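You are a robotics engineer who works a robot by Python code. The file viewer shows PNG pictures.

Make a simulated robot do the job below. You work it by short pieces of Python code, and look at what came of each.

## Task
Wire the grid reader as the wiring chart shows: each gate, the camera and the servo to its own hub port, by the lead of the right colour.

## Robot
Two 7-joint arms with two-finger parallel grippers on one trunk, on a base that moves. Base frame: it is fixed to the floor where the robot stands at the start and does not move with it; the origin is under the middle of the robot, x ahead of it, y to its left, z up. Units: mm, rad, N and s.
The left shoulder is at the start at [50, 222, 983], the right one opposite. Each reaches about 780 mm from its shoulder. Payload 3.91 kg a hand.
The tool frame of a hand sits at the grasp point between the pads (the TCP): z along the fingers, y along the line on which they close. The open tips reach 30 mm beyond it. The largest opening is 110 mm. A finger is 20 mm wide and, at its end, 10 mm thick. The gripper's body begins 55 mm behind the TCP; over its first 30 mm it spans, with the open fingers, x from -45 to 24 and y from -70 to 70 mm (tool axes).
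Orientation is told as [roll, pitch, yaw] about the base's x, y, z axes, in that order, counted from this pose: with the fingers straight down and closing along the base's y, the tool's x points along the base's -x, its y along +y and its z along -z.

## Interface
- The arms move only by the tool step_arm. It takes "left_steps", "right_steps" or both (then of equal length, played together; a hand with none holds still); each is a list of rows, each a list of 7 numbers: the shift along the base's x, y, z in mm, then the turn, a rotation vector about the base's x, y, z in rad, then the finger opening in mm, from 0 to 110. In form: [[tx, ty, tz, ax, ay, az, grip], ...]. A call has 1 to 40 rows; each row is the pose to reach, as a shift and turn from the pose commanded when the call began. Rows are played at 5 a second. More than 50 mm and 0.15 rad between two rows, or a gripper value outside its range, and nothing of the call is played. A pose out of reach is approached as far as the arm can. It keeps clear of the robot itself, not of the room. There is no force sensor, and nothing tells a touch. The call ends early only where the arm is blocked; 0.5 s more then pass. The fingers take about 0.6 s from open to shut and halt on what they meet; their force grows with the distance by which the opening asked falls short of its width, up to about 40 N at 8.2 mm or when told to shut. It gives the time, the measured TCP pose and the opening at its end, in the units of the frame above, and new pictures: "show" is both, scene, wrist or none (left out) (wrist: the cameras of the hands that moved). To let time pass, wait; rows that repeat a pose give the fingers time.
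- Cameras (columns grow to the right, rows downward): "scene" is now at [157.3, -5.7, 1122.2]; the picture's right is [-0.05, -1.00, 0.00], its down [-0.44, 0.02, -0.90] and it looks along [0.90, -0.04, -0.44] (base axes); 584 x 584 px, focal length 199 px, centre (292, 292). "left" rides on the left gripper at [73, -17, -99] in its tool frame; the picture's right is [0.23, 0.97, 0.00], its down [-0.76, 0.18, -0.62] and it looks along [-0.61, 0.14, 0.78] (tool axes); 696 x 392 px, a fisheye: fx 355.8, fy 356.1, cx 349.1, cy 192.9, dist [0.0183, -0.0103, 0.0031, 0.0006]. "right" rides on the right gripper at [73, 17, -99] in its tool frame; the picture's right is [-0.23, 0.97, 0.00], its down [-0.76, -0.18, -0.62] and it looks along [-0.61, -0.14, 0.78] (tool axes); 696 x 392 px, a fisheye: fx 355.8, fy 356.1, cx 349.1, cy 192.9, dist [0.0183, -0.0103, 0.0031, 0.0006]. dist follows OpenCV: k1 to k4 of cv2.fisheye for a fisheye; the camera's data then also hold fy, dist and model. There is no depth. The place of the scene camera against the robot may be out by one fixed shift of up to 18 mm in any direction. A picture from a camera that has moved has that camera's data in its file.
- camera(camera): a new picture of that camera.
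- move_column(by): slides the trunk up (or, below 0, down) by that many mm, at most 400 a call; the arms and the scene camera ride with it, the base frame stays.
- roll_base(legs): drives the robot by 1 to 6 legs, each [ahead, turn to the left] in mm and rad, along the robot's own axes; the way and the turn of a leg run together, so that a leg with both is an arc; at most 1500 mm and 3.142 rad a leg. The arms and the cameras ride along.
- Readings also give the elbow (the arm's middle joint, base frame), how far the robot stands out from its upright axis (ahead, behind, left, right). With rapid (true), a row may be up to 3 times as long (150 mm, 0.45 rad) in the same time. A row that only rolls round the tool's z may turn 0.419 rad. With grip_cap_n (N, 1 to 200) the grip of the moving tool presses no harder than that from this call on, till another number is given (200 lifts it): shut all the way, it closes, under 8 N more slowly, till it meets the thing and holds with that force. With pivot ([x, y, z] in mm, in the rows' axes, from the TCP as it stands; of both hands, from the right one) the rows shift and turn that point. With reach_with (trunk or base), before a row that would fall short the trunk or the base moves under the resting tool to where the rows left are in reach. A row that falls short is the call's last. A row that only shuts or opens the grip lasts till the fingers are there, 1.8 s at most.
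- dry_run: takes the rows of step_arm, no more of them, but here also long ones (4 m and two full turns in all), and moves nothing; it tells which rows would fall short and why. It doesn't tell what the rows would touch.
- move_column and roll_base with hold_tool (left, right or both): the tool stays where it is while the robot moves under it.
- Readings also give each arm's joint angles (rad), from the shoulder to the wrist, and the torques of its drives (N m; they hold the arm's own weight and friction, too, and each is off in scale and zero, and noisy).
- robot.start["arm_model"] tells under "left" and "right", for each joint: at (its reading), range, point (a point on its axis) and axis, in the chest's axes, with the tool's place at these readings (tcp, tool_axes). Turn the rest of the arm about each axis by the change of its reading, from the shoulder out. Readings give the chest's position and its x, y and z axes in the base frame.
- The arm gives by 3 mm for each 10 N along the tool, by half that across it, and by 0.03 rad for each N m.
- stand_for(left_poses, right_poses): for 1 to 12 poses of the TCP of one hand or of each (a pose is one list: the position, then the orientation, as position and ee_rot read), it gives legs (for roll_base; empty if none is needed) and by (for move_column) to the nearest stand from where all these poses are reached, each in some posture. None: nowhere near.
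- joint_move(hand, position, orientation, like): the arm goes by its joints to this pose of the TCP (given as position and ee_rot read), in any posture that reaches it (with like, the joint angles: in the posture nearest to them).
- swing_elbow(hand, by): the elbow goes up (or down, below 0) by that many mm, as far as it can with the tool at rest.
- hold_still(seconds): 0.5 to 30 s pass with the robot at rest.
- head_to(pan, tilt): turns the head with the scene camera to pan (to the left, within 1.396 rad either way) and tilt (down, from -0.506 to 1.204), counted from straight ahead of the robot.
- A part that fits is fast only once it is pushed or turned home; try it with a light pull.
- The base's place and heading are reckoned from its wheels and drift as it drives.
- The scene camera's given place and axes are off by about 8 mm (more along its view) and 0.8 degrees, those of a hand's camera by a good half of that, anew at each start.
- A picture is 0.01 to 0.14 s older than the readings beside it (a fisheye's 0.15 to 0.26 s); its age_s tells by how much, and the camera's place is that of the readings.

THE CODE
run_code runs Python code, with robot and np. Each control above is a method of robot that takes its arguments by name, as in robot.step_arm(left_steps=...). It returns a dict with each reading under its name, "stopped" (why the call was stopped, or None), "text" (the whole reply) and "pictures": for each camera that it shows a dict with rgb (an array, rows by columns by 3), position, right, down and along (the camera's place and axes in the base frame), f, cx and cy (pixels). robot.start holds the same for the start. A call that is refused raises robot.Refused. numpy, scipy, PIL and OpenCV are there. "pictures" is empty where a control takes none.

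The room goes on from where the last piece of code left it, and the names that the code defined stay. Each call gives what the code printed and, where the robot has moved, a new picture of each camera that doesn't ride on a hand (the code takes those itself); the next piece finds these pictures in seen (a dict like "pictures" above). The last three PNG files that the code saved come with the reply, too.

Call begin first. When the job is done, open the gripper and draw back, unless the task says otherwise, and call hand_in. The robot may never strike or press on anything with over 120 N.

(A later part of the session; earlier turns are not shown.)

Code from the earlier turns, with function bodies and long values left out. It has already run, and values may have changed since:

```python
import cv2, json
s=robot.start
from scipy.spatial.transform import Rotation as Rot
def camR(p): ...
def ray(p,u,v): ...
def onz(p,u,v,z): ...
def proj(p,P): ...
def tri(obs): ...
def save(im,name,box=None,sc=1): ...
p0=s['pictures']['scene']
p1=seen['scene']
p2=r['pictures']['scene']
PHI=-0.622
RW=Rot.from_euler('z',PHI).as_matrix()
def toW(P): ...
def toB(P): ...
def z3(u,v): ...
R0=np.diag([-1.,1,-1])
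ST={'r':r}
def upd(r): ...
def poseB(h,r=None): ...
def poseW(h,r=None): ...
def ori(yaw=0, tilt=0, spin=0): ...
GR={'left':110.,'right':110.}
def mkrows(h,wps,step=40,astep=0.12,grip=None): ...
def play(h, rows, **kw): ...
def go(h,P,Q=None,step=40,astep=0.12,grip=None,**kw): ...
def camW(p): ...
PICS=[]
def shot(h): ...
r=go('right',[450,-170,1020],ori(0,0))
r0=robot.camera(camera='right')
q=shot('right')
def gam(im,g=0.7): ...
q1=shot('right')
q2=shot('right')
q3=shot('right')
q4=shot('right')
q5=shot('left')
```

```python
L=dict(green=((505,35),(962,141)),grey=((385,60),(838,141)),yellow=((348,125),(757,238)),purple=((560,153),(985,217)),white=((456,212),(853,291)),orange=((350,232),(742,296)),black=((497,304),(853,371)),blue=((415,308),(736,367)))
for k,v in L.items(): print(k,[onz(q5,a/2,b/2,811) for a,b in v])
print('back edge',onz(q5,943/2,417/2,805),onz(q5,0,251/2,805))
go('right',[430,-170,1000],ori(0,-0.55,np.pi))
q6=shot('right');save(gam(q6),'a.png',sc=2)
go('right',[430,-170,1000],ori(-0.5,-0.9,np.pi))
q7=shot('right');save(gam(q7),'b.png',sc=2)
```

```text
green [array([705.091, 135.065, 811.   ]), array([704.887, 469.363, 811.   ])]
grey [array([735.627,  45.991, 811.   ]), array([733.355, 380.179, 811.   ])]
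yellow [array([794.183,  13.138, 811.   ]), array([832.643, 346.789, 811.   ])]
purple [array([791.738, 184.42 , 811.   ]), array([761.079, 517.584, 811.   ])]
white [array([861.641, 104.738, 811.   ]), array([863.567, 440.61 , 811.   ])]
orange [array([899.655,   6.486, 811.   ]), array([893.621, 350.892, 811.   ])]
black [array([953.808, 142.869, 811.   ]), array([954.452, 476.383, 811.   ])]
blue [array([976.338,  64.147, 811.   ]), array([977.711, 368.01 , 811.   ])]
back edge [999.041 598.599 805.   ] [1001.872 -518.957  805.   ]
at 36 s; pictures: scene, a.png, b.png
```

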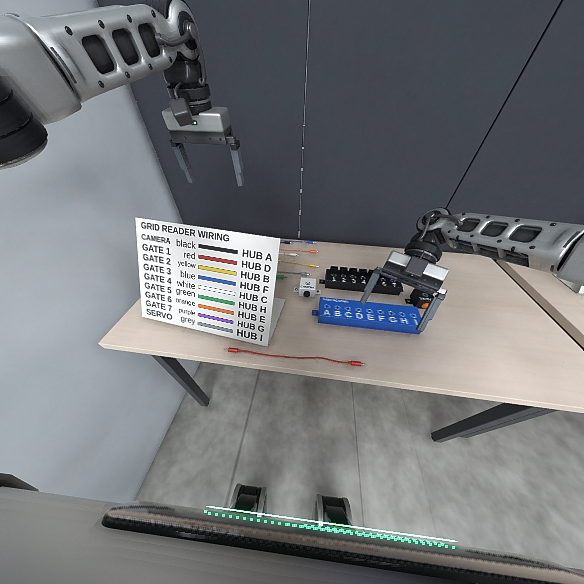

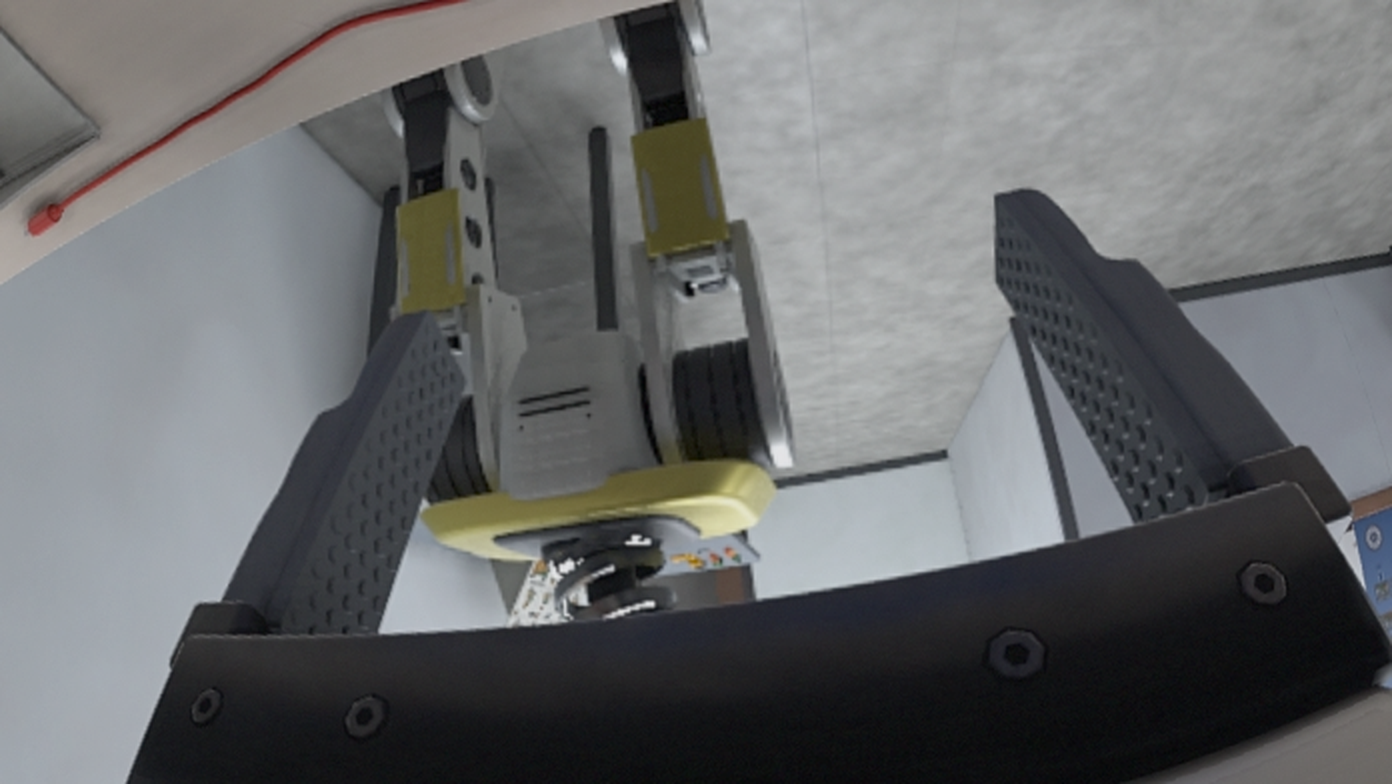

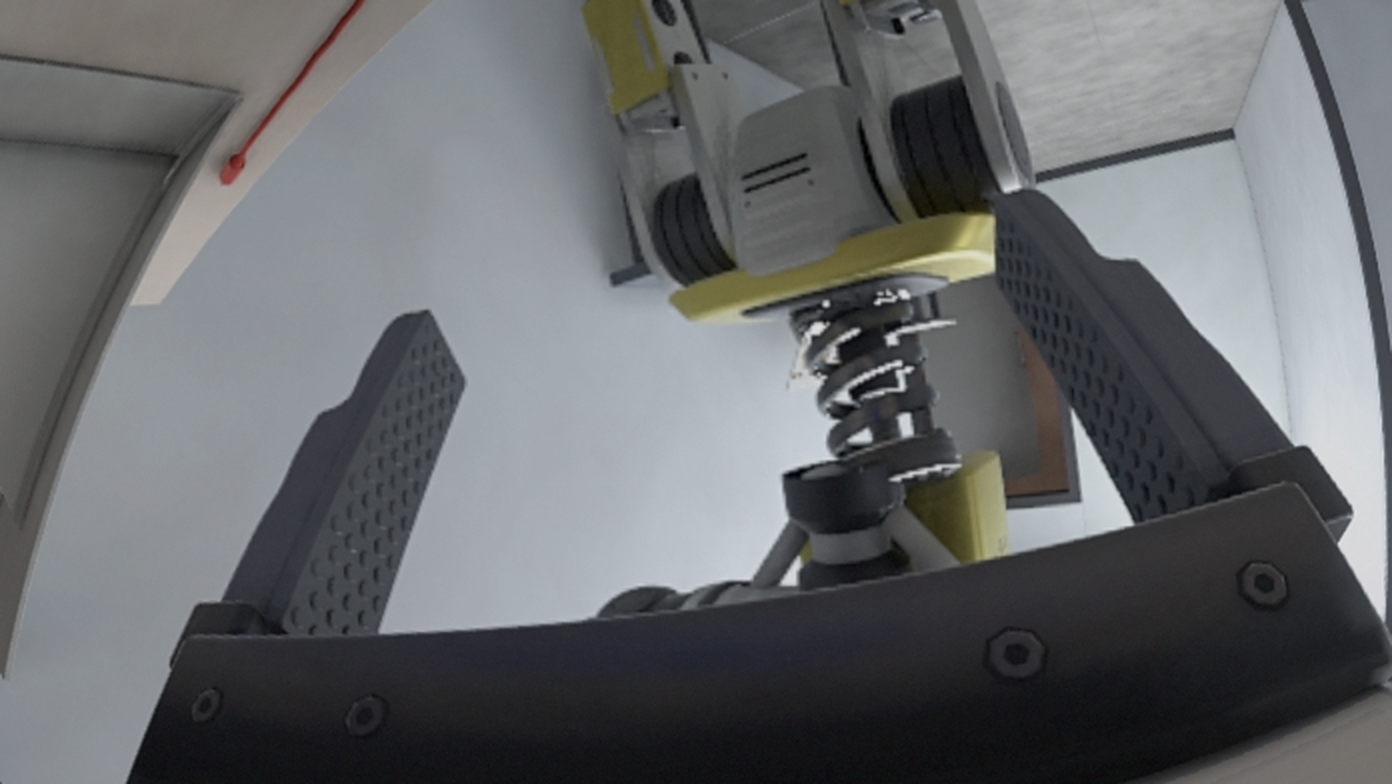

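```python
def ony(p,u,v,y):
    d=ray(p,u,v); return p['position']+d*(y-p['position'][1])/d[1]
print('pelvisL',tri([(q6,422/2,510/2),(q7,670/2,297/2)]))
print('vent',ony(q6,555/2,400/2,0),ony(q7,775/2,172/2,0))
print('pelv front',ony(q6,555/2,495/2,0),ony(q7,790/2,268/2,0))
print('lidar',ony(q7,830/2,467/2,0),ony(q7,825/2,530/2,0))
print('kneeL',tri([(q4,495/2,400/2),(q6,420/2,95/2)]))
pk=camW(seen['scene'])
print('kneeR',tri([(q4,710/2,380/2),(q6,650/2,40/2)]),tri([(q6,650/2,20/2),(pk,333,497)]))
go('right',[430,-170,1000],ori(-0.5,-1.3,np.pi))
q8=shot('right');save(gam(q8),'b.png',sc=2)
```

```text
pelvisL (array([ 30.356, 140.564, 916.757]), [array([-0.5, -0.3]), array([0.5, 0.2])])
vent [ 58.761   0.    853.03 ] [ 58.129   0.    848.847]
pelv front [ 70.266   0.    930.537] [ 64.286   0.    925.096]
lidar [  55.94     0.    1075.959] [  79.063    0.    1118.473]
kneeL (array([360.759, -48.692, 831.166]), [array([ 9.2, -3. ]), array([-10.3,   5.5])])
kneeR (array([ 332.481, -147.692,  808.514]), [array([ 4.7, -3.2]), array([-5.3,  4.1])]) (array([ 128.434, -110.004,  536.533]), [array([-6.8, -0.6]), array([4.3, 2.8])])
at 38 s; pictures: scene, b.png
```

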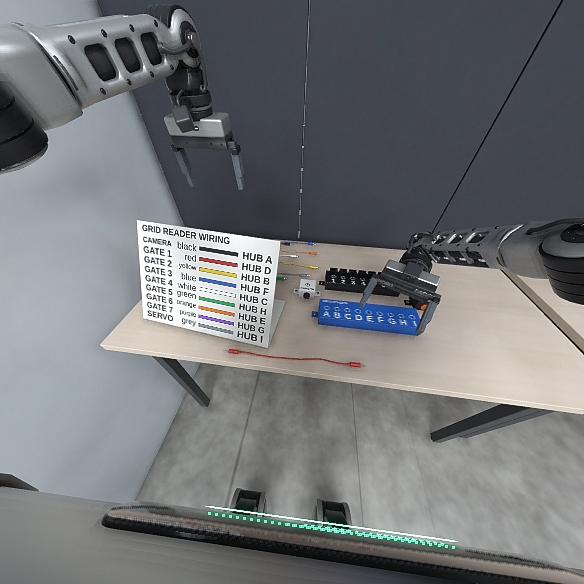

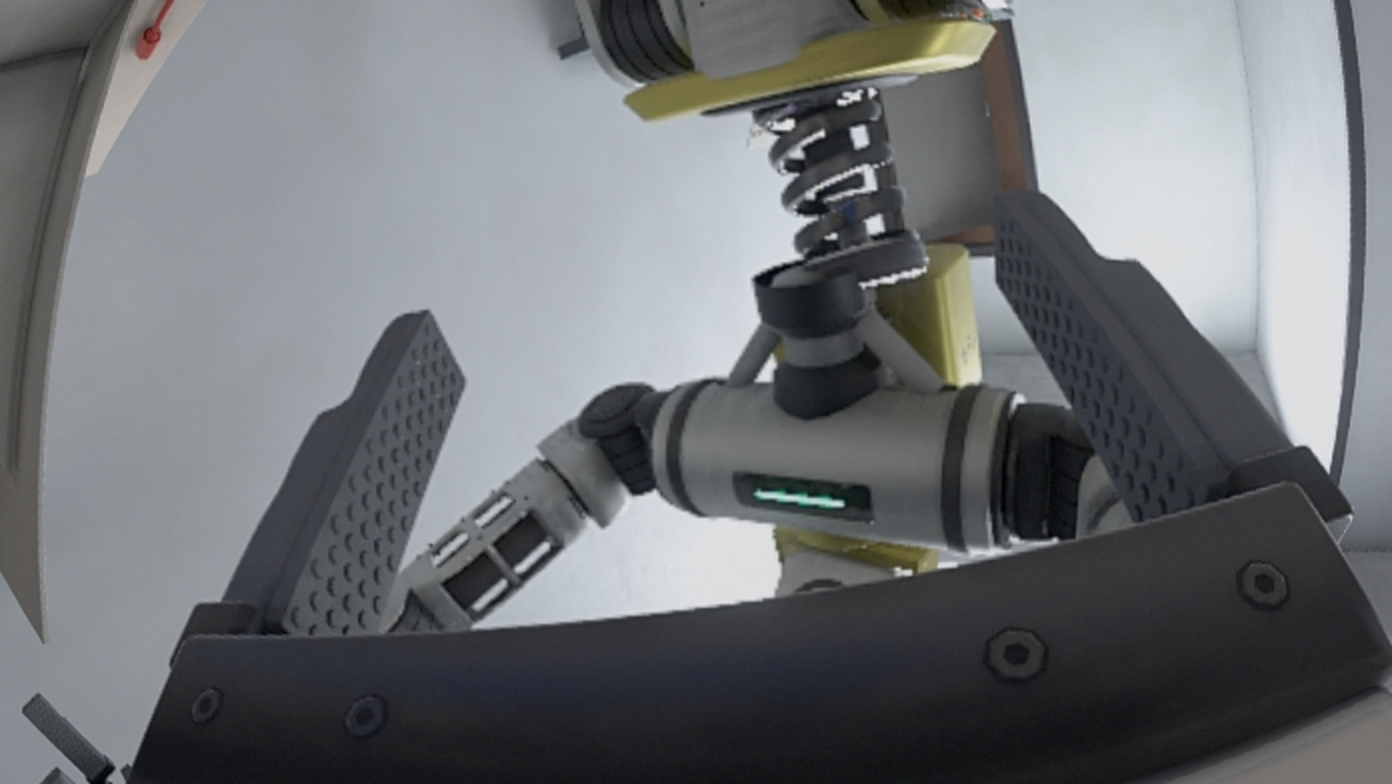

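```python
P0=camW(p0);P1=camW(p1);P2=camW(p2)
def vline(obs):
    A=[];b=[]
    for p,u,v in obs:
        d=ray(p,u,v);n=np.array([-d[1],d[0]]);n/=np.linalg.norm(n);A.append(n);b.append(n@p['position'][:2])
    x=np.linalg.lstsq(np.array(A),np.array(b),rcond=None)[0];return x,np.array(A)@x-b
print('seam',vline([(P0,325,5),(P0,312,245),(P1,275,20),(P1,278.5,240),(P2,308,20),(P2,300,230),(q5,225,166),(q5,203,229)]))
print('seam2',vline([(P0,432,220),(P0,420,262),(P1,460,5),(P1,392,240),(P2,562,3),(P2,424,249),(q5,3,131)]))
print('floor/wall', [onz(P0,u,v,0) for u,v in [(262,328),(330,356),(420,392)]], 'left wall',[onz(P0,u,v,0) for u,v in [(5,493),(200,362)]],onz(P1,90,580,0),onz(P1,195,360,0))
AM=s['arm_model']
def fk(h,q):
    m=AM[h];R=np.eye(3);t=np.zeros(3);pts=[];axs=[]
    for i in range(7):
        a=np.array(m['axis'][i]);a/=np.linalg.norm(a);p=np.array(m['point'][i])
        pts.append(R@p+t);axs.append(R@a)
        Ri=Rot.from_rotvec(a*(q[i]-m['at'][i])).as_matrix()
        t=R@(p-Ri@p)+t;R=R@Ri
    return R@np.array(m['tcp'])+t,R@np.array(m['tool_axes']).T,np.array(pts),np.array(axs)
def chestW(r=None):
    r=r or ST['r'];return toW(r['chest position']),RW.T@np.array(r['chest axes'])
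r=ST['r']
for h in('left','right'):
    P,R,pts,_=fk(h,r[h+'_joint angles']);c,Rc=chestW()
    print(h,Rc@P+c,poseW(h)[0],Rot.from_matrix(Rc@R@poseW(h)[1].T).as_rotvec(),Rc@pts[3]+c,toW(r[h+'_elbow']))
print(chestW())
```

```text
seam (array([990.456,  96.198]), array([ -0.165, -10.324,  11.922,  -4.547,   8.101,   4.468,  -4.233,  -6.789]))
seam2 (array([ 995.221, -484.152]), array([-1.598, -0.741,  0.05 ,  2.074,  1.61 ,  0.288, -2.213]))
floor/wall [array([1004.74 ,  602.917,    0.   ]), array([1013.682,  -78.865,    0.   ]), array([1030.296, -683.801,    0.   ])] left wall [array([-463.826,  749.941,    0.   ]), array([427.426, 713.891,   0.   ])] [-34.533 725.547   0.   ] [895.039 749.25    0.   ]
left [  -6.38   665.052 1191.508] [ 609.146  261.624 1191.6  ] [ 0.001 -0.001  1.181] [-188.525  416.045 1311.243] [ 311.375  335.943 1310.   ]
right [323.649 332.866 999.561] [ 429.879 -169.341  999.2  ] [-0.    -0.001  1.18 ] [ 413.804  201.089 1201.232] [ 341.682 -302.216 1200.2  ]
(array([   0.029,    3.22 , 1232.9  ]), array([[ 0.352, -0.936, -0.   ],
       [ 0.936,  0.352, -0.   ],
       [ 0.   , -0.   ,  1.   ]]))
at 38 s; pictures: none, as the robot has not moved
```

```python
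def chestW(r=None):
    r=r or ST['r'];return toW(r['chest position']),RW.T@np.array(r['chest axes']).T
def ik(h,P,Q,q0,chest=None,it=200,pref=None):
    c,Rc=chest or chestW()
    Pt=Rc.T@(np.array(P,float)-c);Qt=Rc.T@Q;q=np.array(q0,float);rg=np.array(AM[h]['range'])
    for i in range(it):
        p,R,pts,ax=fk(h,q)
        e=np.r_[(Pt-p)/300,Rot.from_matrix(Qt@R.T).as_rotvec()]
        if np.linalg.norm(e)<2e-4: break
        J=np.vstack([np.cross(ax,p-pts).T/300,ax.T])
        dq=J.T@np.linalg.solve(J@J.T+1e-3*np.eye(6),e)
        dq*=min(1,0.2/np.abs(dq).max()); q=np.clip(q+dq,rg[:,0]+.02,rg[:,1]-.02)
    return q,np.linalg.norm(e[:3])*300,np.linalg.norm(e[3:]),Rc@pts[3]+c
def flip(q):
    q=np.array(q,float);q[4]-=np.pi*np.sign(q[4]);q[5]*=-1;q[6]-=np.pi*np.sign(q[6]);return q
D=np.pi/180
for cz in (1050,1150):
  ch=(np.array([130,-190,cz]),np.eye(3))
  print('chest',cz)
  for h,poses in (('left',[([450,-50,1000],ori(0,0)),([430,-20,830],ori(90*D,45*D,np.pi)),([430,-50,950],ori(-90*D,45*D)),([540,-40,880],ori(0,45*D)),([540,-170,880],ori(0,45*D)),([540,-300,880],ori(0,45*D)),([540,-300,880],ori(-30*D,45*D))]),
                ('right',[([450,-350,1000],ori(0,0)),([430,-350,830],ori(-90*D,45*D,np.pi)),([430,-350,950],ori(90*D,45*D)),([707,-290,880],ori(90*D,45*D)),([707,-80,880],ori(90*D,45*D)),([650,10,880],ori(90*D,45*D))])):
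    q=flip(s[h+'_joint angles'])
    for P,Q in poses:
        q,e1,e2,el=ik(h,P,Q,q,ch);print(h,P,np.round(q,2),round(e1,1),round(e2,2),np.round(el))
```

```text
chest 1050
left [450, -50, 1000] [ 1.89  0.77 -1.39  2.15  1.99 -1.77  1.44] 0.0 0.0 [ 395.  226. 1124.]
left [430, -20, 830] [ 1.65  0.34 -1.96  2.11  1.61 -1.99  0.22] 0.0 0.0 [ 467.  113. 1066.]
left [430, -50, 950] [ 1.54  1.35 -1.39  2.37  2.12 -1.02 -0.65] 0.0 0.0 [ 264.  318. 1051.]
left [540, -40, 880] [ 1.39  0.87 -1.55  2.44  0.62 -1.57  1.55] 0.0 0.0 [ 383.  248. 1014.]
left [540, -170, 880] [ 1.39  0.34 -1.55  2.19  0.63 -1.8   1.72] 0.0 0.0 [463. 113. 999.]
left [540, -300, 880] [ 1.4  -0.1  -1.56  1.76  0.63 -1.82  1.73] 0.0 0.0 [469. -19. 999.]
left [540, -300, 880] [ 1.43  0.13 -1.57  1.95  0.67 -1.4   1.35] 0.0 0.0 [ 475.   51. 1008.]
right [450, -350, 1000] [ 1.93  0.85 -1.43  2.16  2.   -1.76  1.37] 0.0 0.0 [ 377. -622. 1127.]
right [430, -350, 830] [ 1.65  0.3  -1.96  2.09  1.63 -1.99  0.23] 0.0 0.0 [ 469. -483. 1066.]
right [430, -350, 950] [ 1.56  1.42 -1.41  2.35  2.17 -1.05 -0.74] 0.0 0.0 [ 245. -703. 1052.]
right [707, -290, 880] [ 1.45  0.53 -1.45  1.04  2.17 -1.22 -1.21] 0.0 0.0 [ 445. -545. 1019.]
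right [707, -80, 880] [ 1.48 -0.02 -1.5   0.7   2.11 -1.07 -1.04] 0.0 0.0 [ 476. -387. 1024.]
right [650, 10, 880] [ 1.5  -0.14 -1.57  0.83  2.04 -0.91 -0.8 ] 0.0 0.0 [ 471. -350. 1028.]
chest 1150
left [450, -50, 1000] [ 1.69  0.81 -1.54  2.26  1.71 -1.61  1.46] 0.0 0.0 [ 398.  234. 1176.]
left [430, -20, 830] [ 1.41  0.29 -2.08  1.95  1.35 -1.9   0.2 ] 0.0 0.0 [ 465.  101. 1094.]
left [430, -50, 950] [ 1.39  1.34 -1.66  2.35  1.9  -0.79 -0.81] 0.0 0.0 [ 266.  317. 1133.]
left [540, -40, 880] [ 1.    0.86 -1.54  2.31  0.24 -1.46  1.52] 0.0 0.0 [ 357.  244. 1036.]
left [540, -170, 880] [ 1.    0.36 -1.55  2.08  0.23 -1.72  1.58] 0.0 0.0 [421. 118. 997.]
left [540, -300, 880] [ 1.01 -0.09 -1.55  1.66  0.22 -1.75  1.59] 0.0 0.0 [429. -13. 993.]
left [540, -300, 880] [ 1.09  0.14 -1.6   1.85  0.35 -1.33  1.26] 0.0 0.0 [ 444.   55. 1012.]
right [450, -350, 1000] [ 1.73  0.89 -1.58  2.28  1.72 -1.59  1.4 ] 0.0 0.0 [ 381. -630. 1181.]
right [430, -350, 830] [ 1.42  0.25 -2.09  1.92  1.38 -1.88  0.21] 0.0 0.0 [ 468. -469. 1098.]
right [430, -350, 950] [ 1.44  1.4  -1.71  2.33  1.98 -0.81 -0.92] 0.0 0.0 [ 249. -702. 1138.]
right [707, -290, 880] [ 1.32  0.47 -1.58  0.9   2.27 -1.09 -1.42] 0.0 0.0 [ 446. -528. 1082.]
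right [707, -80, 880] [ 1.33 -0.12 -1.61  0.46  2.23 -1.   -1.28] 0.0 0.0 [ 464. -357. 1079.]
right [650, 10, 880] [ 1.34 -0.22 -1.7   0.65  2.16 -0.8  -1.02] 0.0 0.0 [ 458. -329. 1081.]
at 38 s; pictures: none, as the robot has not moved
```

```python
def baseW(r=None):
    r=r or ST['r'];x,y,t=r['robot x, y, heading'];return np.r_[toW([x,y,0])[:2],t-PHI]
def wrap(a): return (a+np.pi)%(2*np.pi)-np.pi
def drive(x,y,th,back=False):
    b=baseW();d=np.array([x,y])-b[:2];n=np.linalg.norm(d);legs=[];t=b[2]
    if n>8:
        a=np.arctan2(d[1],d[0])+(np.pi if back else 0)
        legs+=[[0,float(wrap(a-t))],[float(-n if back else n),0]];t=a
    legs+=[[0,float(wrap(th-t))]]
    legs=[l for l in legs if abs(l[0])>1 or abs(l[1])>0.004]
    r=upd(robot.roll_base(legs=legs));print('base',baseW(),r['stopped']);return r
go('left',[400,220,1230],ori(0,0.1))
go('right',[420,-220,1200],ori(0,0,np.pi))
drive(90,-200,0)
print(ST['r']['text'])
```

```text
base [  87.365 -195.143   -0.021] None
time: 49.7
left_position: [942.4, 3.9, 1229.5]
left_ee_rot: [-0.003, -0.104, -0.676]
left_finger_gap: 110.2
left_joint angles: [2.032, 0.852, -1.513, 1.841, -1.248, 1.81, -2.136]
left_joint torques: [10.82, -2.78, 5.2, -2.26, -0.1, 0.04, -0.02]
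left_elbow: [947.5, 288.8, 1325.9]
right_position: [685.9, -347.8, 1201.1]
right_ee_rot: [0.003, 0.005, 2.466]
right_finger_gap: 110.3
right_joint angles: [2.436, 0.82, -2.171, 1.803, -1.019, 1.543, 0.831]
right_joint torques: [10.46, -3.47, 5.91, -3.12, -0.12, 0.01, -0.12]
right_elbow: [395.6, -377.0, 1389.2]
trunk travel left (down, up): [-474.0, 9.0]
robot x, y, heading: [493.8, 88.4, -0.643]
stands out: [512.0, 293.0, 495.0, 502.0]
chest position: [496.1, 86.7, 1231.6]
chest axes: [[0.8009, -0.5988, 0.0], [0.5988, 0.8009, 0.0001], [-0.0001, -0.0001, 1.0]]
head pan, tilt: [0.098, 0.799]
at 50 s; pictures: scene
```

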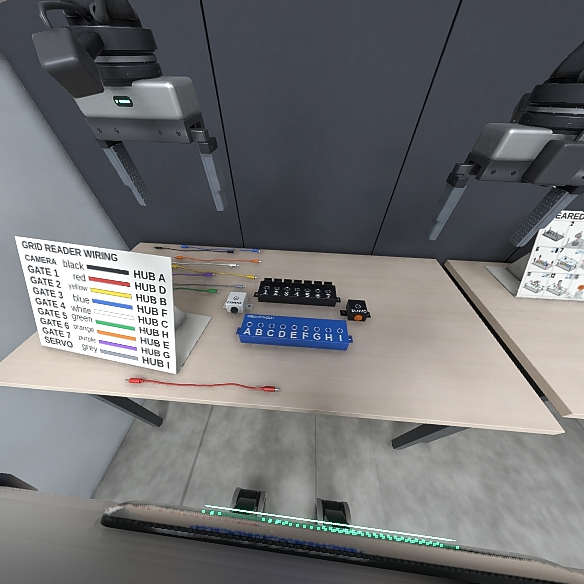

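```python
def eeB(P,Q): return [float(x) for x in toB(P)],[float(x) for x in Rot.from_matrix(RW@Q@R0.T).as_euler('xyz')]
def jmove(h,P,Q,like=None):
    p,o=eeB(P,Q);kw={} if like is None else dict(like=[float(x) for x in like])
    r=upd(robot.joint_move(hand=h,position=p,orientation=o,**kw));print(h,r[h+'_joint angles'],poseW(h)[0],r['stopped']);return r
def jpath(h,qa,qb):
    c,Rc=chestW()
    for t in np.linspace(0,1,6):
        p,R,pts,_=fk(h,np.array(qa)*(1-t)+t*np.array(qb));print(np.round(Rc@p+c),np.round(Rc@pts[3]+c))
qr,_,_,_=ik('right',[500,-420,1200],ori(0,0.3),flip(s['right_joint angles']));print(qr);jpath('right',ST['r']['right_joint angles'],qr)
ql,_,_,_=ik('left',[490,0,1230],ori(0,0.3),flip(ST['r']['left_joint angles']));print(ql);jpath('left',ST['r']['left_joint angles'],ql)
try: jmove('right',[500,-420,1200],ori(0,0.3),qr)
except robot.Refused as e: print(e)
try: jmove('left',[490,0,1230],ori(0,0.3),ql)
except robot.Refused as e: print(e)
```

```text
[ 1.901  0.974 -1.424  2.032  1.666 -1.712  1.047]
[ 497. -438. 1200.] [ 280. -628. 1388.]
[ 504. -279. 1264.] [ 290. -633. 1369.]
[ 553. -242. 1378.] [ 297. -639. 1350.]
[ 624. -306. 1391.] [ 302. -645. 1331.]
[ 618. -374. 1290.] [ 304. -651. 1312.]
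[ 500. -420. 1200.] [ 304. -657. 1294.]
[ 2.069  0.934 -1.502  2.037  1.778 -1.725  1.141]
[ 502.   -1. 1230.] [ 337.  233. 1327.]
[ 456. -148. 1300.] [ 333.  237. 1326.]
[ 480. -188. 1434.] [ 330.  240. 1326.]
[ 577. -137. 1460.] [ 326.  243. 1326.]
[ 606.  -68. 1341.] [ 322.  247. 1325.]
[ 490.    0. 1230.] [ 318.  250. 1325.]
right [1.868, 0.965, -1.381, 2.03, 1.655, -1.737, 1.054] [ 500.393 -420.615 1199.7  ] None
left [2.026, 0.935, -1.45, 2.039, 1.763, -1.747, 1.14] [ 489.798    0.23  1229.8  ] None
at 61 s; pictures: scene
```

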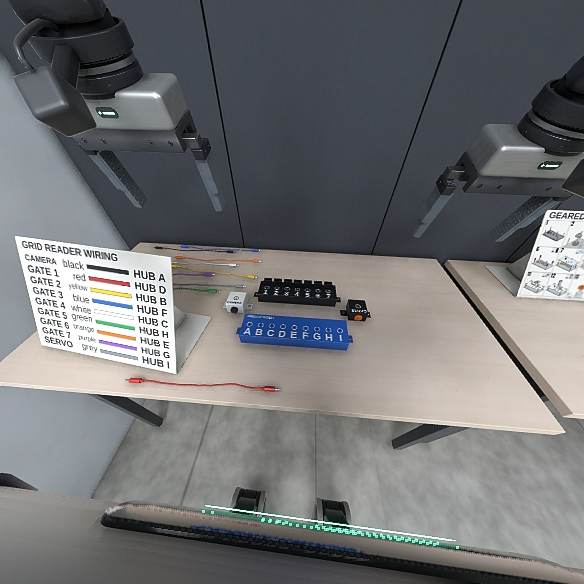

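```python
r=upd(robot.move_column(by=-80))
qa=PICS[0]
hub1=[(1150,131),(1046,143),(930,159),(805,180),(678,206),(557,234),(448,261),(353,289),(273,314)]
hub0={1:(948,264),2:(877,276),3:(804,289),4:(731,303),5:(659,318),6:(589,332),7:(523,346)}
for i,uv in hub0.items(): print('ABCDEFGHI'[i],tri([(qa,uv[0]/2,uv[1]/2),(q1,hub1[i][0]/2,hub1[i][1]/2)]))
g0=[(963,500),(903,511),(843,522),(783,532),(724,542),(665,550),(609,557)]
g1=[(1037,529),(952,548),(864,565),(775,579),(687,591),(604,601),(526,609)]
g2={1:(951,378),2:(841,398),3:(730,417),4:(622,437),5:(521,454)}
for i,uv in g2.items(): print(i+1,tri([(qa,g0[i][0]/2,g0[i][1]/2),(q1,g1[i][0]/2,g1[i][1]/2),(q2,uv[0]/2,uv[1]/2)]))
print('cam',tri([(q1,1264/2,373/2),(q2,1306/2,160/2)]));print('servo',tri([(qa,433/2,513/2),(q2,166/2,385/2)]))
def rect(p,c,half=(15,15),res=0.25,z=None,ax=None):
    # top view: rows = -X (far is up), cols = -Y (right is right)
    c=np.array(c,float);u=np.arange(-half[1],half[1]+1e-6,res);v=np.arange(-half[0],half[0]+1e-6,res)
    U,V=np.meshgrid(u,v);ex,ey=(np.array([0,-1.,0]),np.array([-1.,0,0])) if ax is None else ax
    m=proj(p,c+U[...,None]*ex+V[...,None]*ey).astype(np.float32)
    return cv2.remap(p['rgb'],m[...,0],m[...,1],cv2.INTER_CUBIC)
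X,_=tri([(qa,731/2,303/2),(q1,678/2,206/2)])
Y,_=tri([(qa,783/2,532/2),(q1,775/2,579/2),(q2,730/2,417/2)])
Z,_=tri([(q1,1264/2,373/2),(q2,1306/2,160/2)])
save(np.hstack([rect(q1,X,res=0.075),rect(q2,Y,res=0.075),rect(q2,Z,res=0.075)]),'a.png')
```

```text
B (array([541.421, -77.543, 853.982]), [array([1.2, 0.7]), array([-2.2, -1.2])])
C (array([ 542.52 , -109.293,  851.431]), [array([1.7, 0.4]), array([-3. , -0.7])])
D (array([ 546.349, -141.668,  843.616]), [array([ 1.9, -0.3]), array([-3.2,  0.6])])
E (array([ 551.021, -176.696,  834.622]), [array([ 1.1, -1. ]), array([-1.9,  1.7])])
F (array([ 551.104, -212.249,  834.8  ]), [array([ 0.5, -1. ]), array([-0.8,  1.7])])
G (array([ 550.321, -247.352,  835.693]), [array([ 0.2, -1. ]), array([-0.4,  1.5])])
H (array([ 549.781, -282.053,  836.997]), [array([ 0. , -0.7]), array([-0.,  1.])])
2 (array([ 702.486, -104.652,  851.392]), [array([1.1, 0.1]), array([-2.6,  0.3]), array([ 1.1, -0.5])])
3 (array([ 702.063, -140.499,  851.752]), [array([1.2, 0.1]), array([-2.8,  0.2]), array([ 1.2, -0.4])])
4 (array([ 702.421, -176.101,  851.082]), [array([ 1.3, -0.1]), array([-2.9,  0.1]), array([ 1.2, -0.1])])
5 (array([ 704.049, -212.222,  849.844]), [array([ 1. , -0.3]), array([-2.7,  0.3]), array([1.5, 0.1])])
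6 (array([ 704.354, -248.494,  849.358]), [array([ 1.2, -0.1]), array([-3.2,  0.1]), array([1.8, 0. ])])
cam (array([644.252,  26.402, 849.839]), [array([-1.1, -0.4]), array([1.4, 0.3])])
servo (array([ 642.467, -378.106,  850.254]), [array([ 0. , -0.2]), array([-0. ,  0.3])])
at 62 s; pictures: scene, a.png
```

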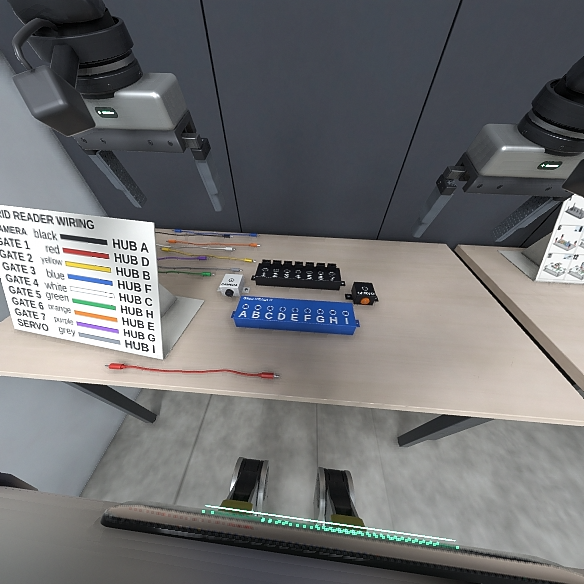

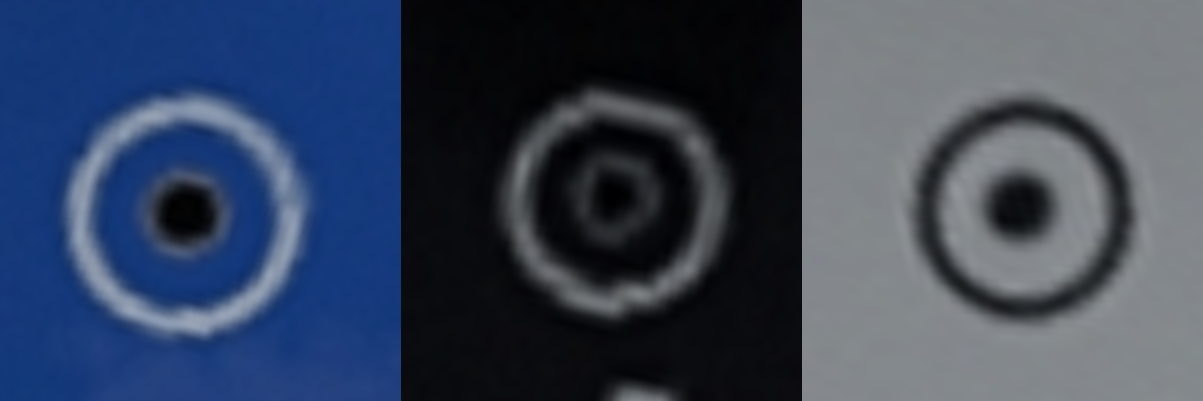

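```python
def shot(h):
    r=robot.camera(camera=h); q=camW(r['pictures'][h])
    if h!='scene':
        q['tool']=poseW(h); q['q']=ST['r'][h+'_joint angles']
    q['hand']=h; q['id']=len(PICS); q['base']=baseW(); PICS.append(q); return q
def settle(t=0.5): return upd(robot.hold_still(seconds=t))
go('left',[420,70,1230],ori(0,0.4))
CAL={'left':[],'right':[]}
for P,hd,tl in [([500,-250,1000],0,0),([560,-190,940],0,0),([640,-190,950],0,0.2),([530,-190,930],0,0.5),([560,-280,960],-25,0.15),([600,-300,950],50,0.3),([620,-200,950],90,0.3),([690,-200,930],90,0.6),([620,-230,970],90,-0.3),([560,-250,960],90,-0.7),([600,-330,990],90,0)]:
    go('right',P,ori(hd*D,tl));settle();CAL['right'].append(shot('right'))
def sheet(ims,name,nc=3,sc=0.66):
    ims=[cv2.resize(gam(i),None,fx=sc,fy=sc,interpolation=cv2.INTER_AREA) for i in ims]
    while len(ims)%nc: ims.append(0*ims[0])
    save(np.vstack([np.hstack(ims[i:i+nc]) for i in range(0,len(ims),nc)]),name)
sheet(CAL['right'],'a.png')
for c in CAL['right']:
    P,R=c['tool'];print(R.T@(c['position']-P),Rot.from_matrix(R.T@camR(c)).as_rotvec())
```

```text
off by [ 0.979 -2.955  0.   ] []
[ 73.254  15.775 -98.007] [-0.478 -0.602  1.724]
[  73.584   17.61  -100.421] [-0.477 -0.604  1.725]
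[ 74.437  16.449 -98.911] [-0.479 -0.603  1.725]
[ 73.719  16.202 -99.293] [-0.476 -0.6    1.723]
[ 74.149  17.733 -97.213] [-0.479 -0.605  1.723]
[ 74.404  18.555 -98.21 ] [-0.479 -0.603  1.723]
[ 72.46   19.16  -99.593] [-0.481 -0.604  1.723]
[ 74.004  17.655 -99.582] [-0.48  -0.606  1.724]
[ 74.014  16.881 -98.474] [-0.478 -0.602  1.723]
[ 74.251  16.675 -98.195] [-0.48  -0.603  1.724]
[ 73.064  17.318 -97.96 ] [-0.477 -0.601  1.724]
at 85 s; pictures: scene, a.png
```

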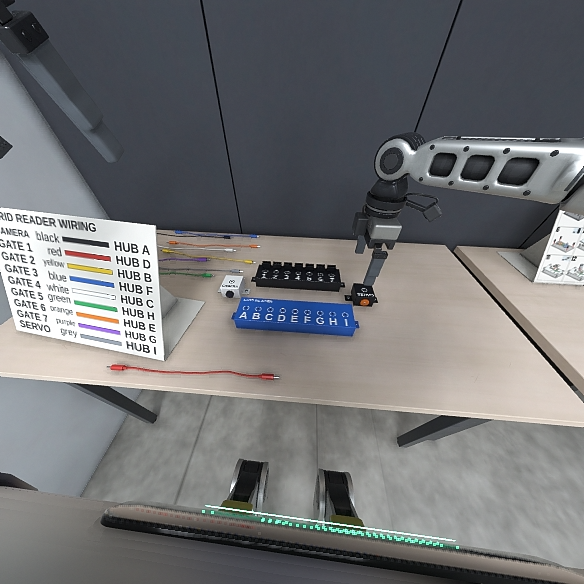

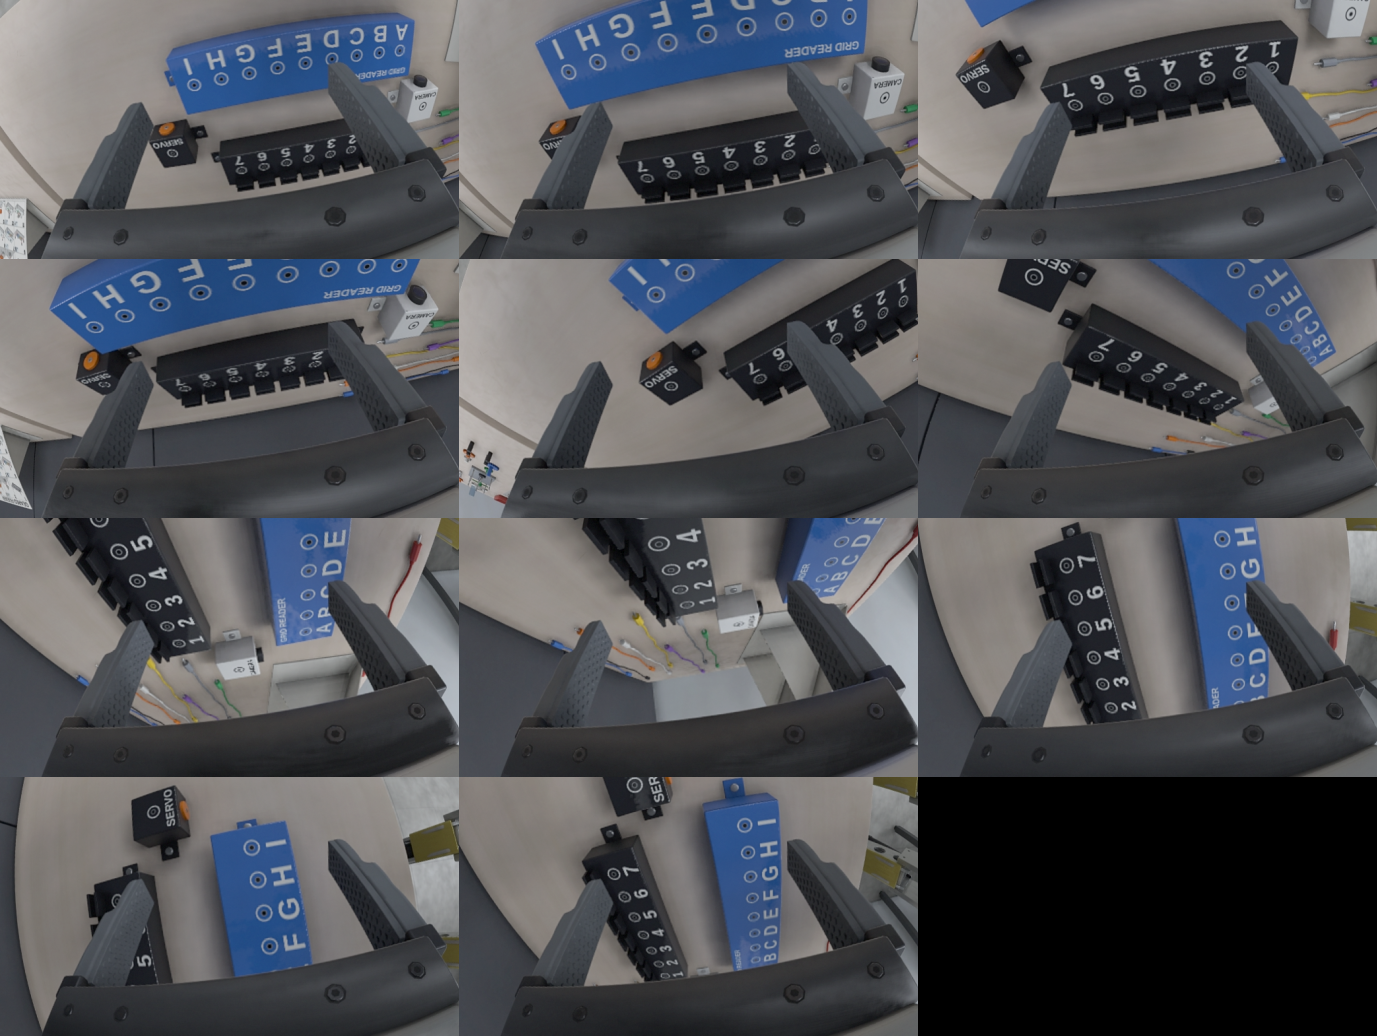

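```python
go('right',[480,-540,1080],ori(60*D,0.2))
go('left',[420,-60,1150],ori(0,0.2))
for P,hd,tl in [([490,-100,1000],0,0),([560,-130,940],0,0),([630,-150,950],0,0.2),([530,-170,930],0,0.5),([520,-250,930],0,0.7),([600,-270,950],0,0.2),([580,-200,960],-45,0.3),([560,-220,950],-80,0.3),([540,-200,970],-90,-0.3),([520,-150,960],-90,-0.7),([540,-120,990],-60,0)]:
    go('left',P,ori(hd*D,tl));r=settle();CAL['left'].append(shot('left'));print(toW(r['left_elbow']))
sheet(CAL['left'],'a.png')
```

```text
[ 399.429  178.454 1199.4  ]
[ 427.393  121.599 1166.6  ]
[ 435.073   90.807 1171.   ]
off by [-0.887 -2.516 -2.1  ] []
[ 431.321  108.912 1175.2  ]
[ 440.963   19.604 1171.8  ]
[ 442.801   -7.502 1159.7  ]
[ 430.921  105.18  1162.6  ]
[ 429.665   98.865 1141.5  ]
[ 440.335   13.616 1187.9  ]
[ 437.857  -18.798 1211.2  ]
off by [0.177 2.419 2.7  ] []
[ 412.871  136.535 1218.7  ]
at 109 s; pictures: scene, a.png
```

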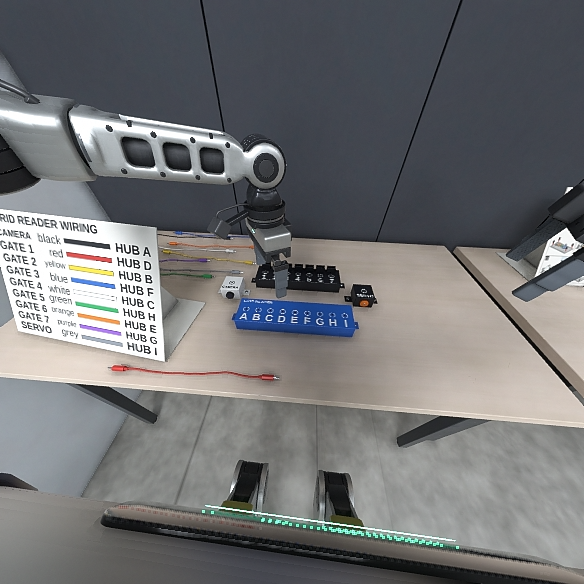

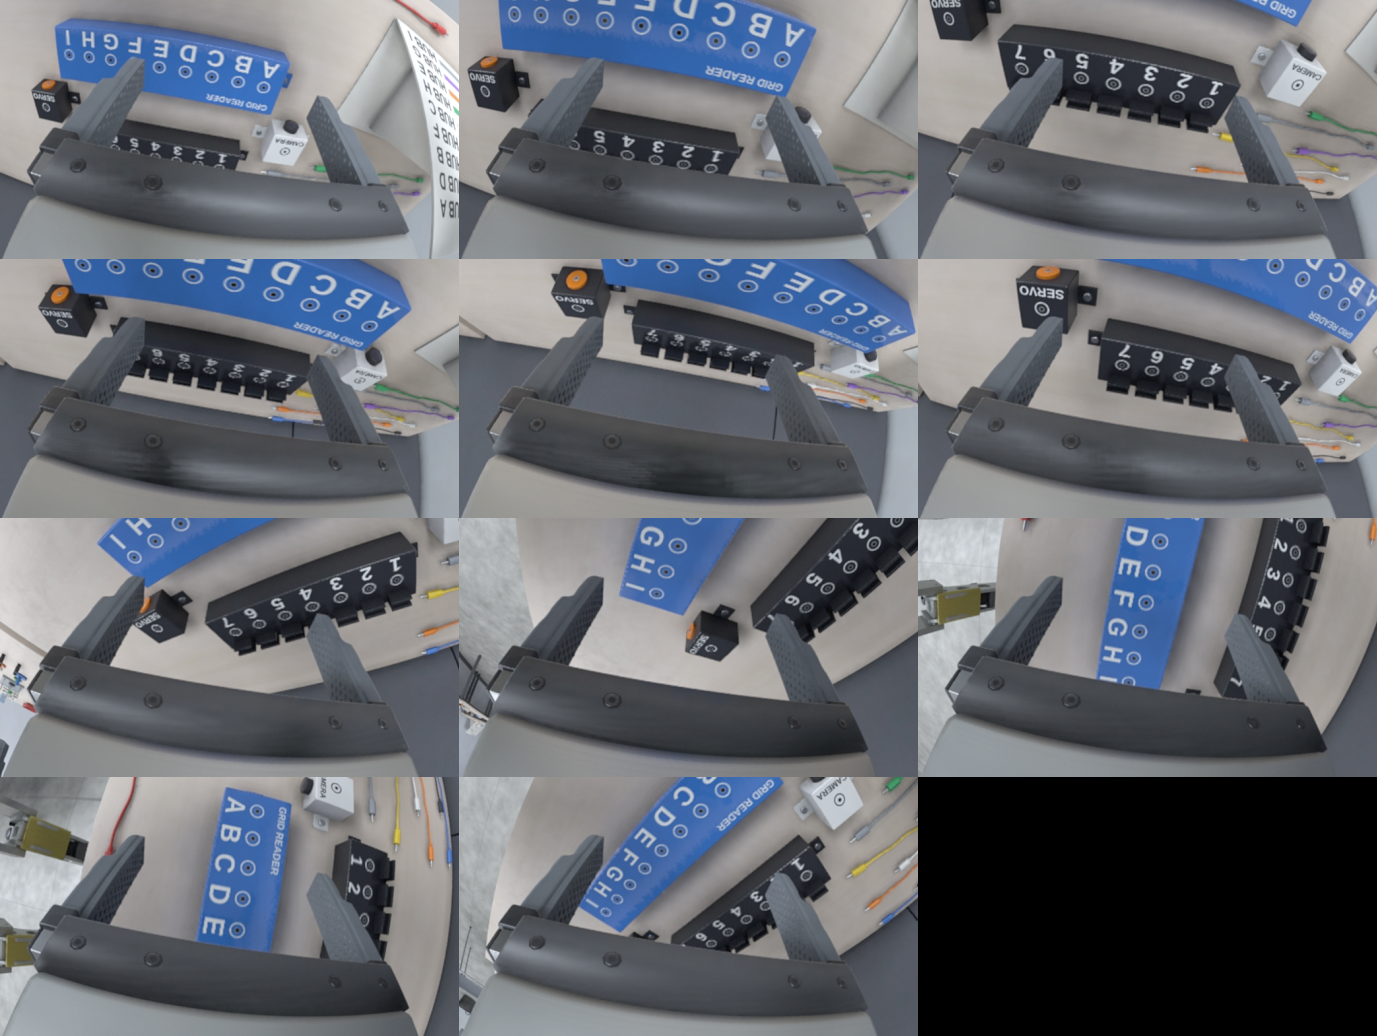

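```python
from scipy.optimize import least_squares
NAMES=list('ABCDEFGHI')+list('1234567')+['cam','servo']
SOCK={n:np.array([548.,-40-34*i,841]) for i,n in enumerate('ABCDEFGHI')}
SOCK.update({n:np.array([703.,-68-36*i,850]) for i,n in enumerate('1234567')})
SOCK['cam']=np.array([644.,26,850]);SOCK['servo']=np.array([643.,-378,850])
def ringT(res,R=7.6):
    u=np.arange(-10.5,10.5+1e-6,res);r=np.hypot(*np.meshgrid(u,u))
    t=np.exp(-((r-R)/1.0)**2); return t.astype(np.float32)
def findring(p,c,dark=False,search=14,res=0.25):
    uv=proj(p,c)
    if not(8<uv[0]<688 and 5<uv[1]<300): return None
    d=c-p['position']
    if -d[2]/np.linalg.norm(d)<0.33: return None
    im=rect(p,c,(10.5+search,)*2,res).astype(np.float32)
    g=im[...,0]*0.6+im[...,1]*0.4
    if dark: g=-g
    m=cv2.matchTemplate(g,ringT(res),cv2.TM_CCOEFF_NORMED)
    i,j=np.unravel_index(m.argmax(),m.shape)
    if not(0<i<m.shape[0]-1 and 0<j<m.shape[1]-1): return None
    di=0.5*(m[i-1,j]-m[i+1,j])/(m[i-1,j]-2*m[i,j]+m[i+1,j]);dj=0.5*(m[i,j-1]-m[i,j+1])/(m[i,j-1]-2*m[i,j]+m[i,j+1])
    X=c+np.array([-((i+di)*res-search),-((j+dj)*res-search),0])
    return proj(p,X),float(m[i,j]),X
# nominal mounts
NOM={}
for h in CAL:
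    NOM[h]=(np.mean([c['tool'][1].T@(c['position']-c['tool'][0]) for c in CAL[h]],0),Rot.from_matrix([c['tool'][1].T@camR(c) for c in CAL[h]]).mean().as_matrix())
    print(NOM[h][0])
OBS=[]
for h in CAL:
    for k,c in enumerate(CAL[h]):
        o={}
        for n in NAMES:
            f=findring(c,SOCK[n],n=='cam')
            if f and f[1]>0.6: o[n]=f
        c['obs']=o
        print(h,k,len(o),np.median([f[2]-SOCK[n] for n,f in o.items()],0) if o else None,' '.join('%s:%.2f'%(n,f[1]) for n,f in o.items()))
```

```text
[ 72.94  -16.986 -98.022]
[ 73.758  17.274 -98.714]
left 0 9 [-4.79  -1.275  0.   ] A:0.89 B:0.89 C:0.90 D:0.87 E:0.87 G:0.89 H:0.88 I:0.84 servo:0.72
left 1 16 [-3.955 -0.376  0.   ] A:0.91 B:0.90 C:0.89 D:0.87 E:0.87 F:0.89 G:0.89 H:0.90 I:0.89 1:0.69 2:0.68 3:0.72 4:0.73 5:0.73 6:0.64 servo:0.72
left 2 7 [-7.339  0.553  0.   ] 1:0.70 2:0.74 3:0.74 4:0.73 5:0.70 7:0.73 servo:0.72
left 3 9 [-4.828 -0.832  0.   ] A:0.85 B:0.87 C:0.85 D:0.83 E:0.83 F:0.84 G:0.84 H:0.80 I:0.61
left 4 8 [-7.325 -4.297  0.   ] A:0.74 B:0.77 C:0.80 D:0.80 E:0.80 F:0.81 G:0.81 H:0.79
left 5 9 [-5.86  -5.556  0.   ] A:0.86 B:0.90 C:0.90 D:0.88 4:0.68 5:0.72 6:0.70 7:0.69 servo:0.65
left 6 9 [-10.459   7.901   0.   ] H:0.87 I:0.85 1:0.70 2:0.71 3:0.73 4:0.66 5:0.68 6:0.68 7:0.64
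left 7 7 [-6.978 10.168  0.   ] G:0.86 H:0.85 I:0.83 3:0.66 4:0.66 5:0.67 6:0.68
left 8 10 [-1.432  4.149  0.   ] D:0.90 E:0.89 F:0.90 G:0.90 H:0.91 1:0.78 2:0.80 3:0.80 4:0.79 5:0.78
left 9 9 [0.449 0.128 0.   ] A:0.93 B:0.93 C:0.93 D:0.91 E:0.91 1:0.79 2:0.79 3:0.70 cam:0.62
left 10 12 [-1.853  5.762  0.   ] B:0.90 C:0.89 D:0.88 E:0.86 F:0.88 G:0.88 H:0.84 I:0.81 1:0.76 4:0.76 5:0.74 6:0.67
right 0 17 [0.151 2.569 0.   ] A:0.93 B:0.95 C:0.96 D:0.86 E:0.94 F:0.95 G:0.95 H:0.94 I:0.94 2:0.78 3:0.80 4:0.82 5:0.80 6:0.81 7:0.81 cam:0.72 servo:0.84
right 1 17 [-1.029  3.16   0.   ] A:0.93 B:0.92 C:0.94 D:0.93 E:0.93 F:0.93 G:0.94 H:0.93 I:0.94 1:0.82 2:0.88 3:0.87 4:0.88 5:0.87 6:0.85 7:0.85 cam:0.75
right 2 9 [-2.741  2.887  0.   ] 1:0.75 2:0.78 3:0.90 4:0.90 5:0.88 6:0.89 7:0.90 cam:0.73 servo:0.90
right 3 17 [-4.453  3.054  0.   ] A:0.80 B:0.89 C:0.95 D:0.95 E:0.95 F:0.95 G:0.95 H:0.94 I:0.95 2:0.66 3:0.67 4:0.64 5:0.66 6:0.66 7:0.67 cam:0.66 servo:0.68
right 4 9 [-0.266  6.641  0.   ] H:0.95 I:0.96 1:0.87 2:0.88 3:0.88 4:0.84 6:0.85 7:0.83 servo:0.85
right 5 15 [-5.217 -2.686  0.   ] A:0.65 B:0.71 C:0.82 D:0.92 E:0.96 F:0.96 G:0.94 1:0.67 2:0.72 3:0.79 4:0.82 5:0.86 6:0.86 7:0.88 servo:0.87
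right 6 11 [ 0.103 -7.935  0.   ] A:0.84 B:0.89 C:0.93 D:0.96 E:0.93 1:0.86 2:0.88 3:0.90 4:0.91 5:0.91 cam:0.63
right 7 3 [-10.438  -3.912   0.   ] B:0.84 C:0.91 D:0.96
right 8 12 [-1.189 -0.019  0.   ] C:0.95 D:0.95 E:0.95 F:0.95 G:0.96 H:0.95 2:0.89 3:0.91 4:0.92 5:0.93 6:0.92 7:0.93
right 9 6 [-3.903  4.67   0.   ] F:0.95 G:0.95 H:0.95 I:0.95 7:0.63 servo:0.93
right 10 15 [-5.056  1.921  0.   ] B:0.78 C:0.80 D:0.86 E:0.88 F:0.94 G:0.94 H:0.95 I:0.95 2:0.79 3:0.82 4:0.86 5:0.87 6:0.88 7:0.91 servo:0.88
at 109 s; pictures: none, as the robot has not moved
```

```python
def toolavg(c):
    # tool pose from the readings and from the camera's reported pose, averaged
    P,R=c['tool'];t,M=NOM[c['hand']]
    R2=camR(c)@M.T;Ra=Rot.from_matrix([R,R2]).mean().as_matrix()
    return (P+c['position']-Ra@t)/2,Ra
def mkcam(c,P,R,mt):
    q=dict(c);M=R@mt[1];q['position']=P+R@mt[0];q['right'],q['down'],q['along']=M.T;q['T']=(P,R);return q
def BA(views,sp=0.6,sr=0.002,fitf=False):
    nv=len(views);x0=np.r_[np.zeros(12),np.concatenate([SOCK[n] for n in NAMES]),np.zeros(6*nv),0,0]
    TA=[toolavg(c) for c in views]
    def unpack(x):
        mt={h:(NOM[h][0]+x[6*i:6*i+3],NOM[h][1]@Rot.from_rotvec(x[6*i+3:6*i+6]).as_matrix()) for i,h in enumerate(('left','right'))}
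        return mt,dict(zip(NAMES,x[12:66].reshape(-1,3))),x[66:-2].reshape(-1,6)
    def res(x,split=False):
        mt,S,dv=unpack(x);out=[]
        for c,(P,R),d in zip(views,TA,dv):
            q=mkcam(c,P+d[:3],Rot.from_rotvec(d[3:]).as_matrix()@R,mt[c['hand']])
            k=1+x[-2 if c['hand']=='left' else -1];q['f']=c['f']*k;q['fy']=c['fy']*k
            ns=list(c['obs']);out.append((proj(q,np.array([S[n] for n in ns]))-np.array([c['obs'][n][0] for n in ns])).ravel()/0.25)
        if split: return out
        return np.concatenate(out+[(dv/np.array([sp]*3+[sr]*3)).ravel(),x[-2:]/(0.02 if fitf else 1e-6)])
    o=least_squares(res,x0,loss='soft_l1',f_scale=2,x_scale='jac',max_nfev=30)
    mt,S,dv=unpack(o.x);rr=res(o.x,True)
    print('rms px',np.sqrt(np.mean(np.concatenate(rr)**2))*0.25,'cost',o.cost,'f',o.x[-2:]);print('mount d',o.x[:6],o.x[6:12])
    return mt,S,dv,rr
views=CAL['left']+CAL['right']
mt,S,dv,rr=BA(views)
for n in NAMES: print(n,S[n])
for c,d,r_ in zip(views,dv,rr): print(c['hand'],d[:3],d[3:]*1000,round(np.abs(r_).max()*.25,2))
mt2,S2,dv2,rr2=BA(views,fitf=True)
```

```text
rms px 0.06833190312549813 cost 30.952077582166304 f [-0.  0.]
mount d [-2.224  0.53  -0.179 -0.006 -0.003  0.002] [-4.878 -4.048 12.699 -0.003  0.002  0.   ]
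A [548.173 -44.114 839.611]
B [548.201 -77.206 839.532]
C [ 548.187 -110.155  839.519]
D [ 548.179 -143.28   839.529]
E [ 548.18  -176.328  839.505]
F [ 548.164 -209.438  839.512]
G [ 548.149 -242.444  839.515]
H [ 548.155 -275.355  839.508]
I [ 548.135 -308.417  839.525]
1 [708.704 -68.957 839.342]
2 [ 708.531 -104.757  839.441]
3 [ 708.542 -140.573  839.369]
4 [ 708.393 -176.499  839.488]
5 [ 708.307 -212.245  839.459]
6 [ 708.147 -248.019  839.622]
7 [ 708.048 -283.652  839.618]
cam [648.547  24.242 839.391]
servo [ 647.976 -376.334  839.633]
left [ 0.052  0.518 -0.038] [ 1.17   0.063 -0.372] 0.08
left [0.315 0.059 0.17 ] [0.093 1.264 1.232] 0.6
left [-0.31  -0.003 -0.47 ] [ 0.842  0.823 -1.864] 0.11
left [-0.462  0.239  0.485] [-0.736  0.334 -0.279] 0.14
left [-0.254  0.038 -0.69 ] [ 0.314  0.456 -0.422] 0.05
left [ 0.055 -0.054 -0.226] [ 0.483 -0.425  0.379] 0.17
left [-0.401 -0.791  0.258] [-1.84  -0.067 -0.9  ] 0.19
left [-0.204 -0.734  0.137] [-1.546  0.643  0.621] 0.13
left [ 0.622  0.079 -0.005] [ 0.718 -0.61  -0.197] 0.15
left [-0.141  0.123  0.113] [ 0.574 -0.061  1.705] 0.12
left [-0.036 -0.179  0.04 ] [-0.572 -1.448 -0.408] 0.12
right [ 0.265  0.666 -0.301] [0.625 0.867 0.916] 0.14
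right [-0.104  0.453 -0.463] [-1.289  1.621  0.423] 0.13
right [-0.438 -0.108  0.783] [0.309 0.053 0.144] 0.24
right [-0.234 -0.047 -0.03 ] [ 0.427 -0.898  0.766] 0.17
right [ 0.243 -0.121  0.093] [-0.517 -0.797 -0.145] 0.11
right [0.149 0.241 0.039] [ 0.395 -0.846  0.046] 0.16
right [ 0.051 -0.317  0.211] [-0.139 -0.119  0.406] 0.11
right [0.369 0.06  0.011] [ 0.592 -0.343 -0.505] 0.1
right [-0.437 -0.281  0.244] [ 0.051  0.164 -0.775] 0.14
right [ 0.618 -0.269 -0.286] [-0.457 -0.948 -0.439] 0.11
right [ 0.342  0.244 -0.071] [-0.266  0.672 -0.478] 0.19
rms px 0.06784877678551823 cost 30.197671208073956 f [0.001 0.002]
mount d [-2.105  0.527 -0.252 -0.006 -0.004  0.002] [-4.561 -4.049 12.345 -0.003  0.002  0.   ]
at 109 s; pictures: none, as the robot has not moved
```

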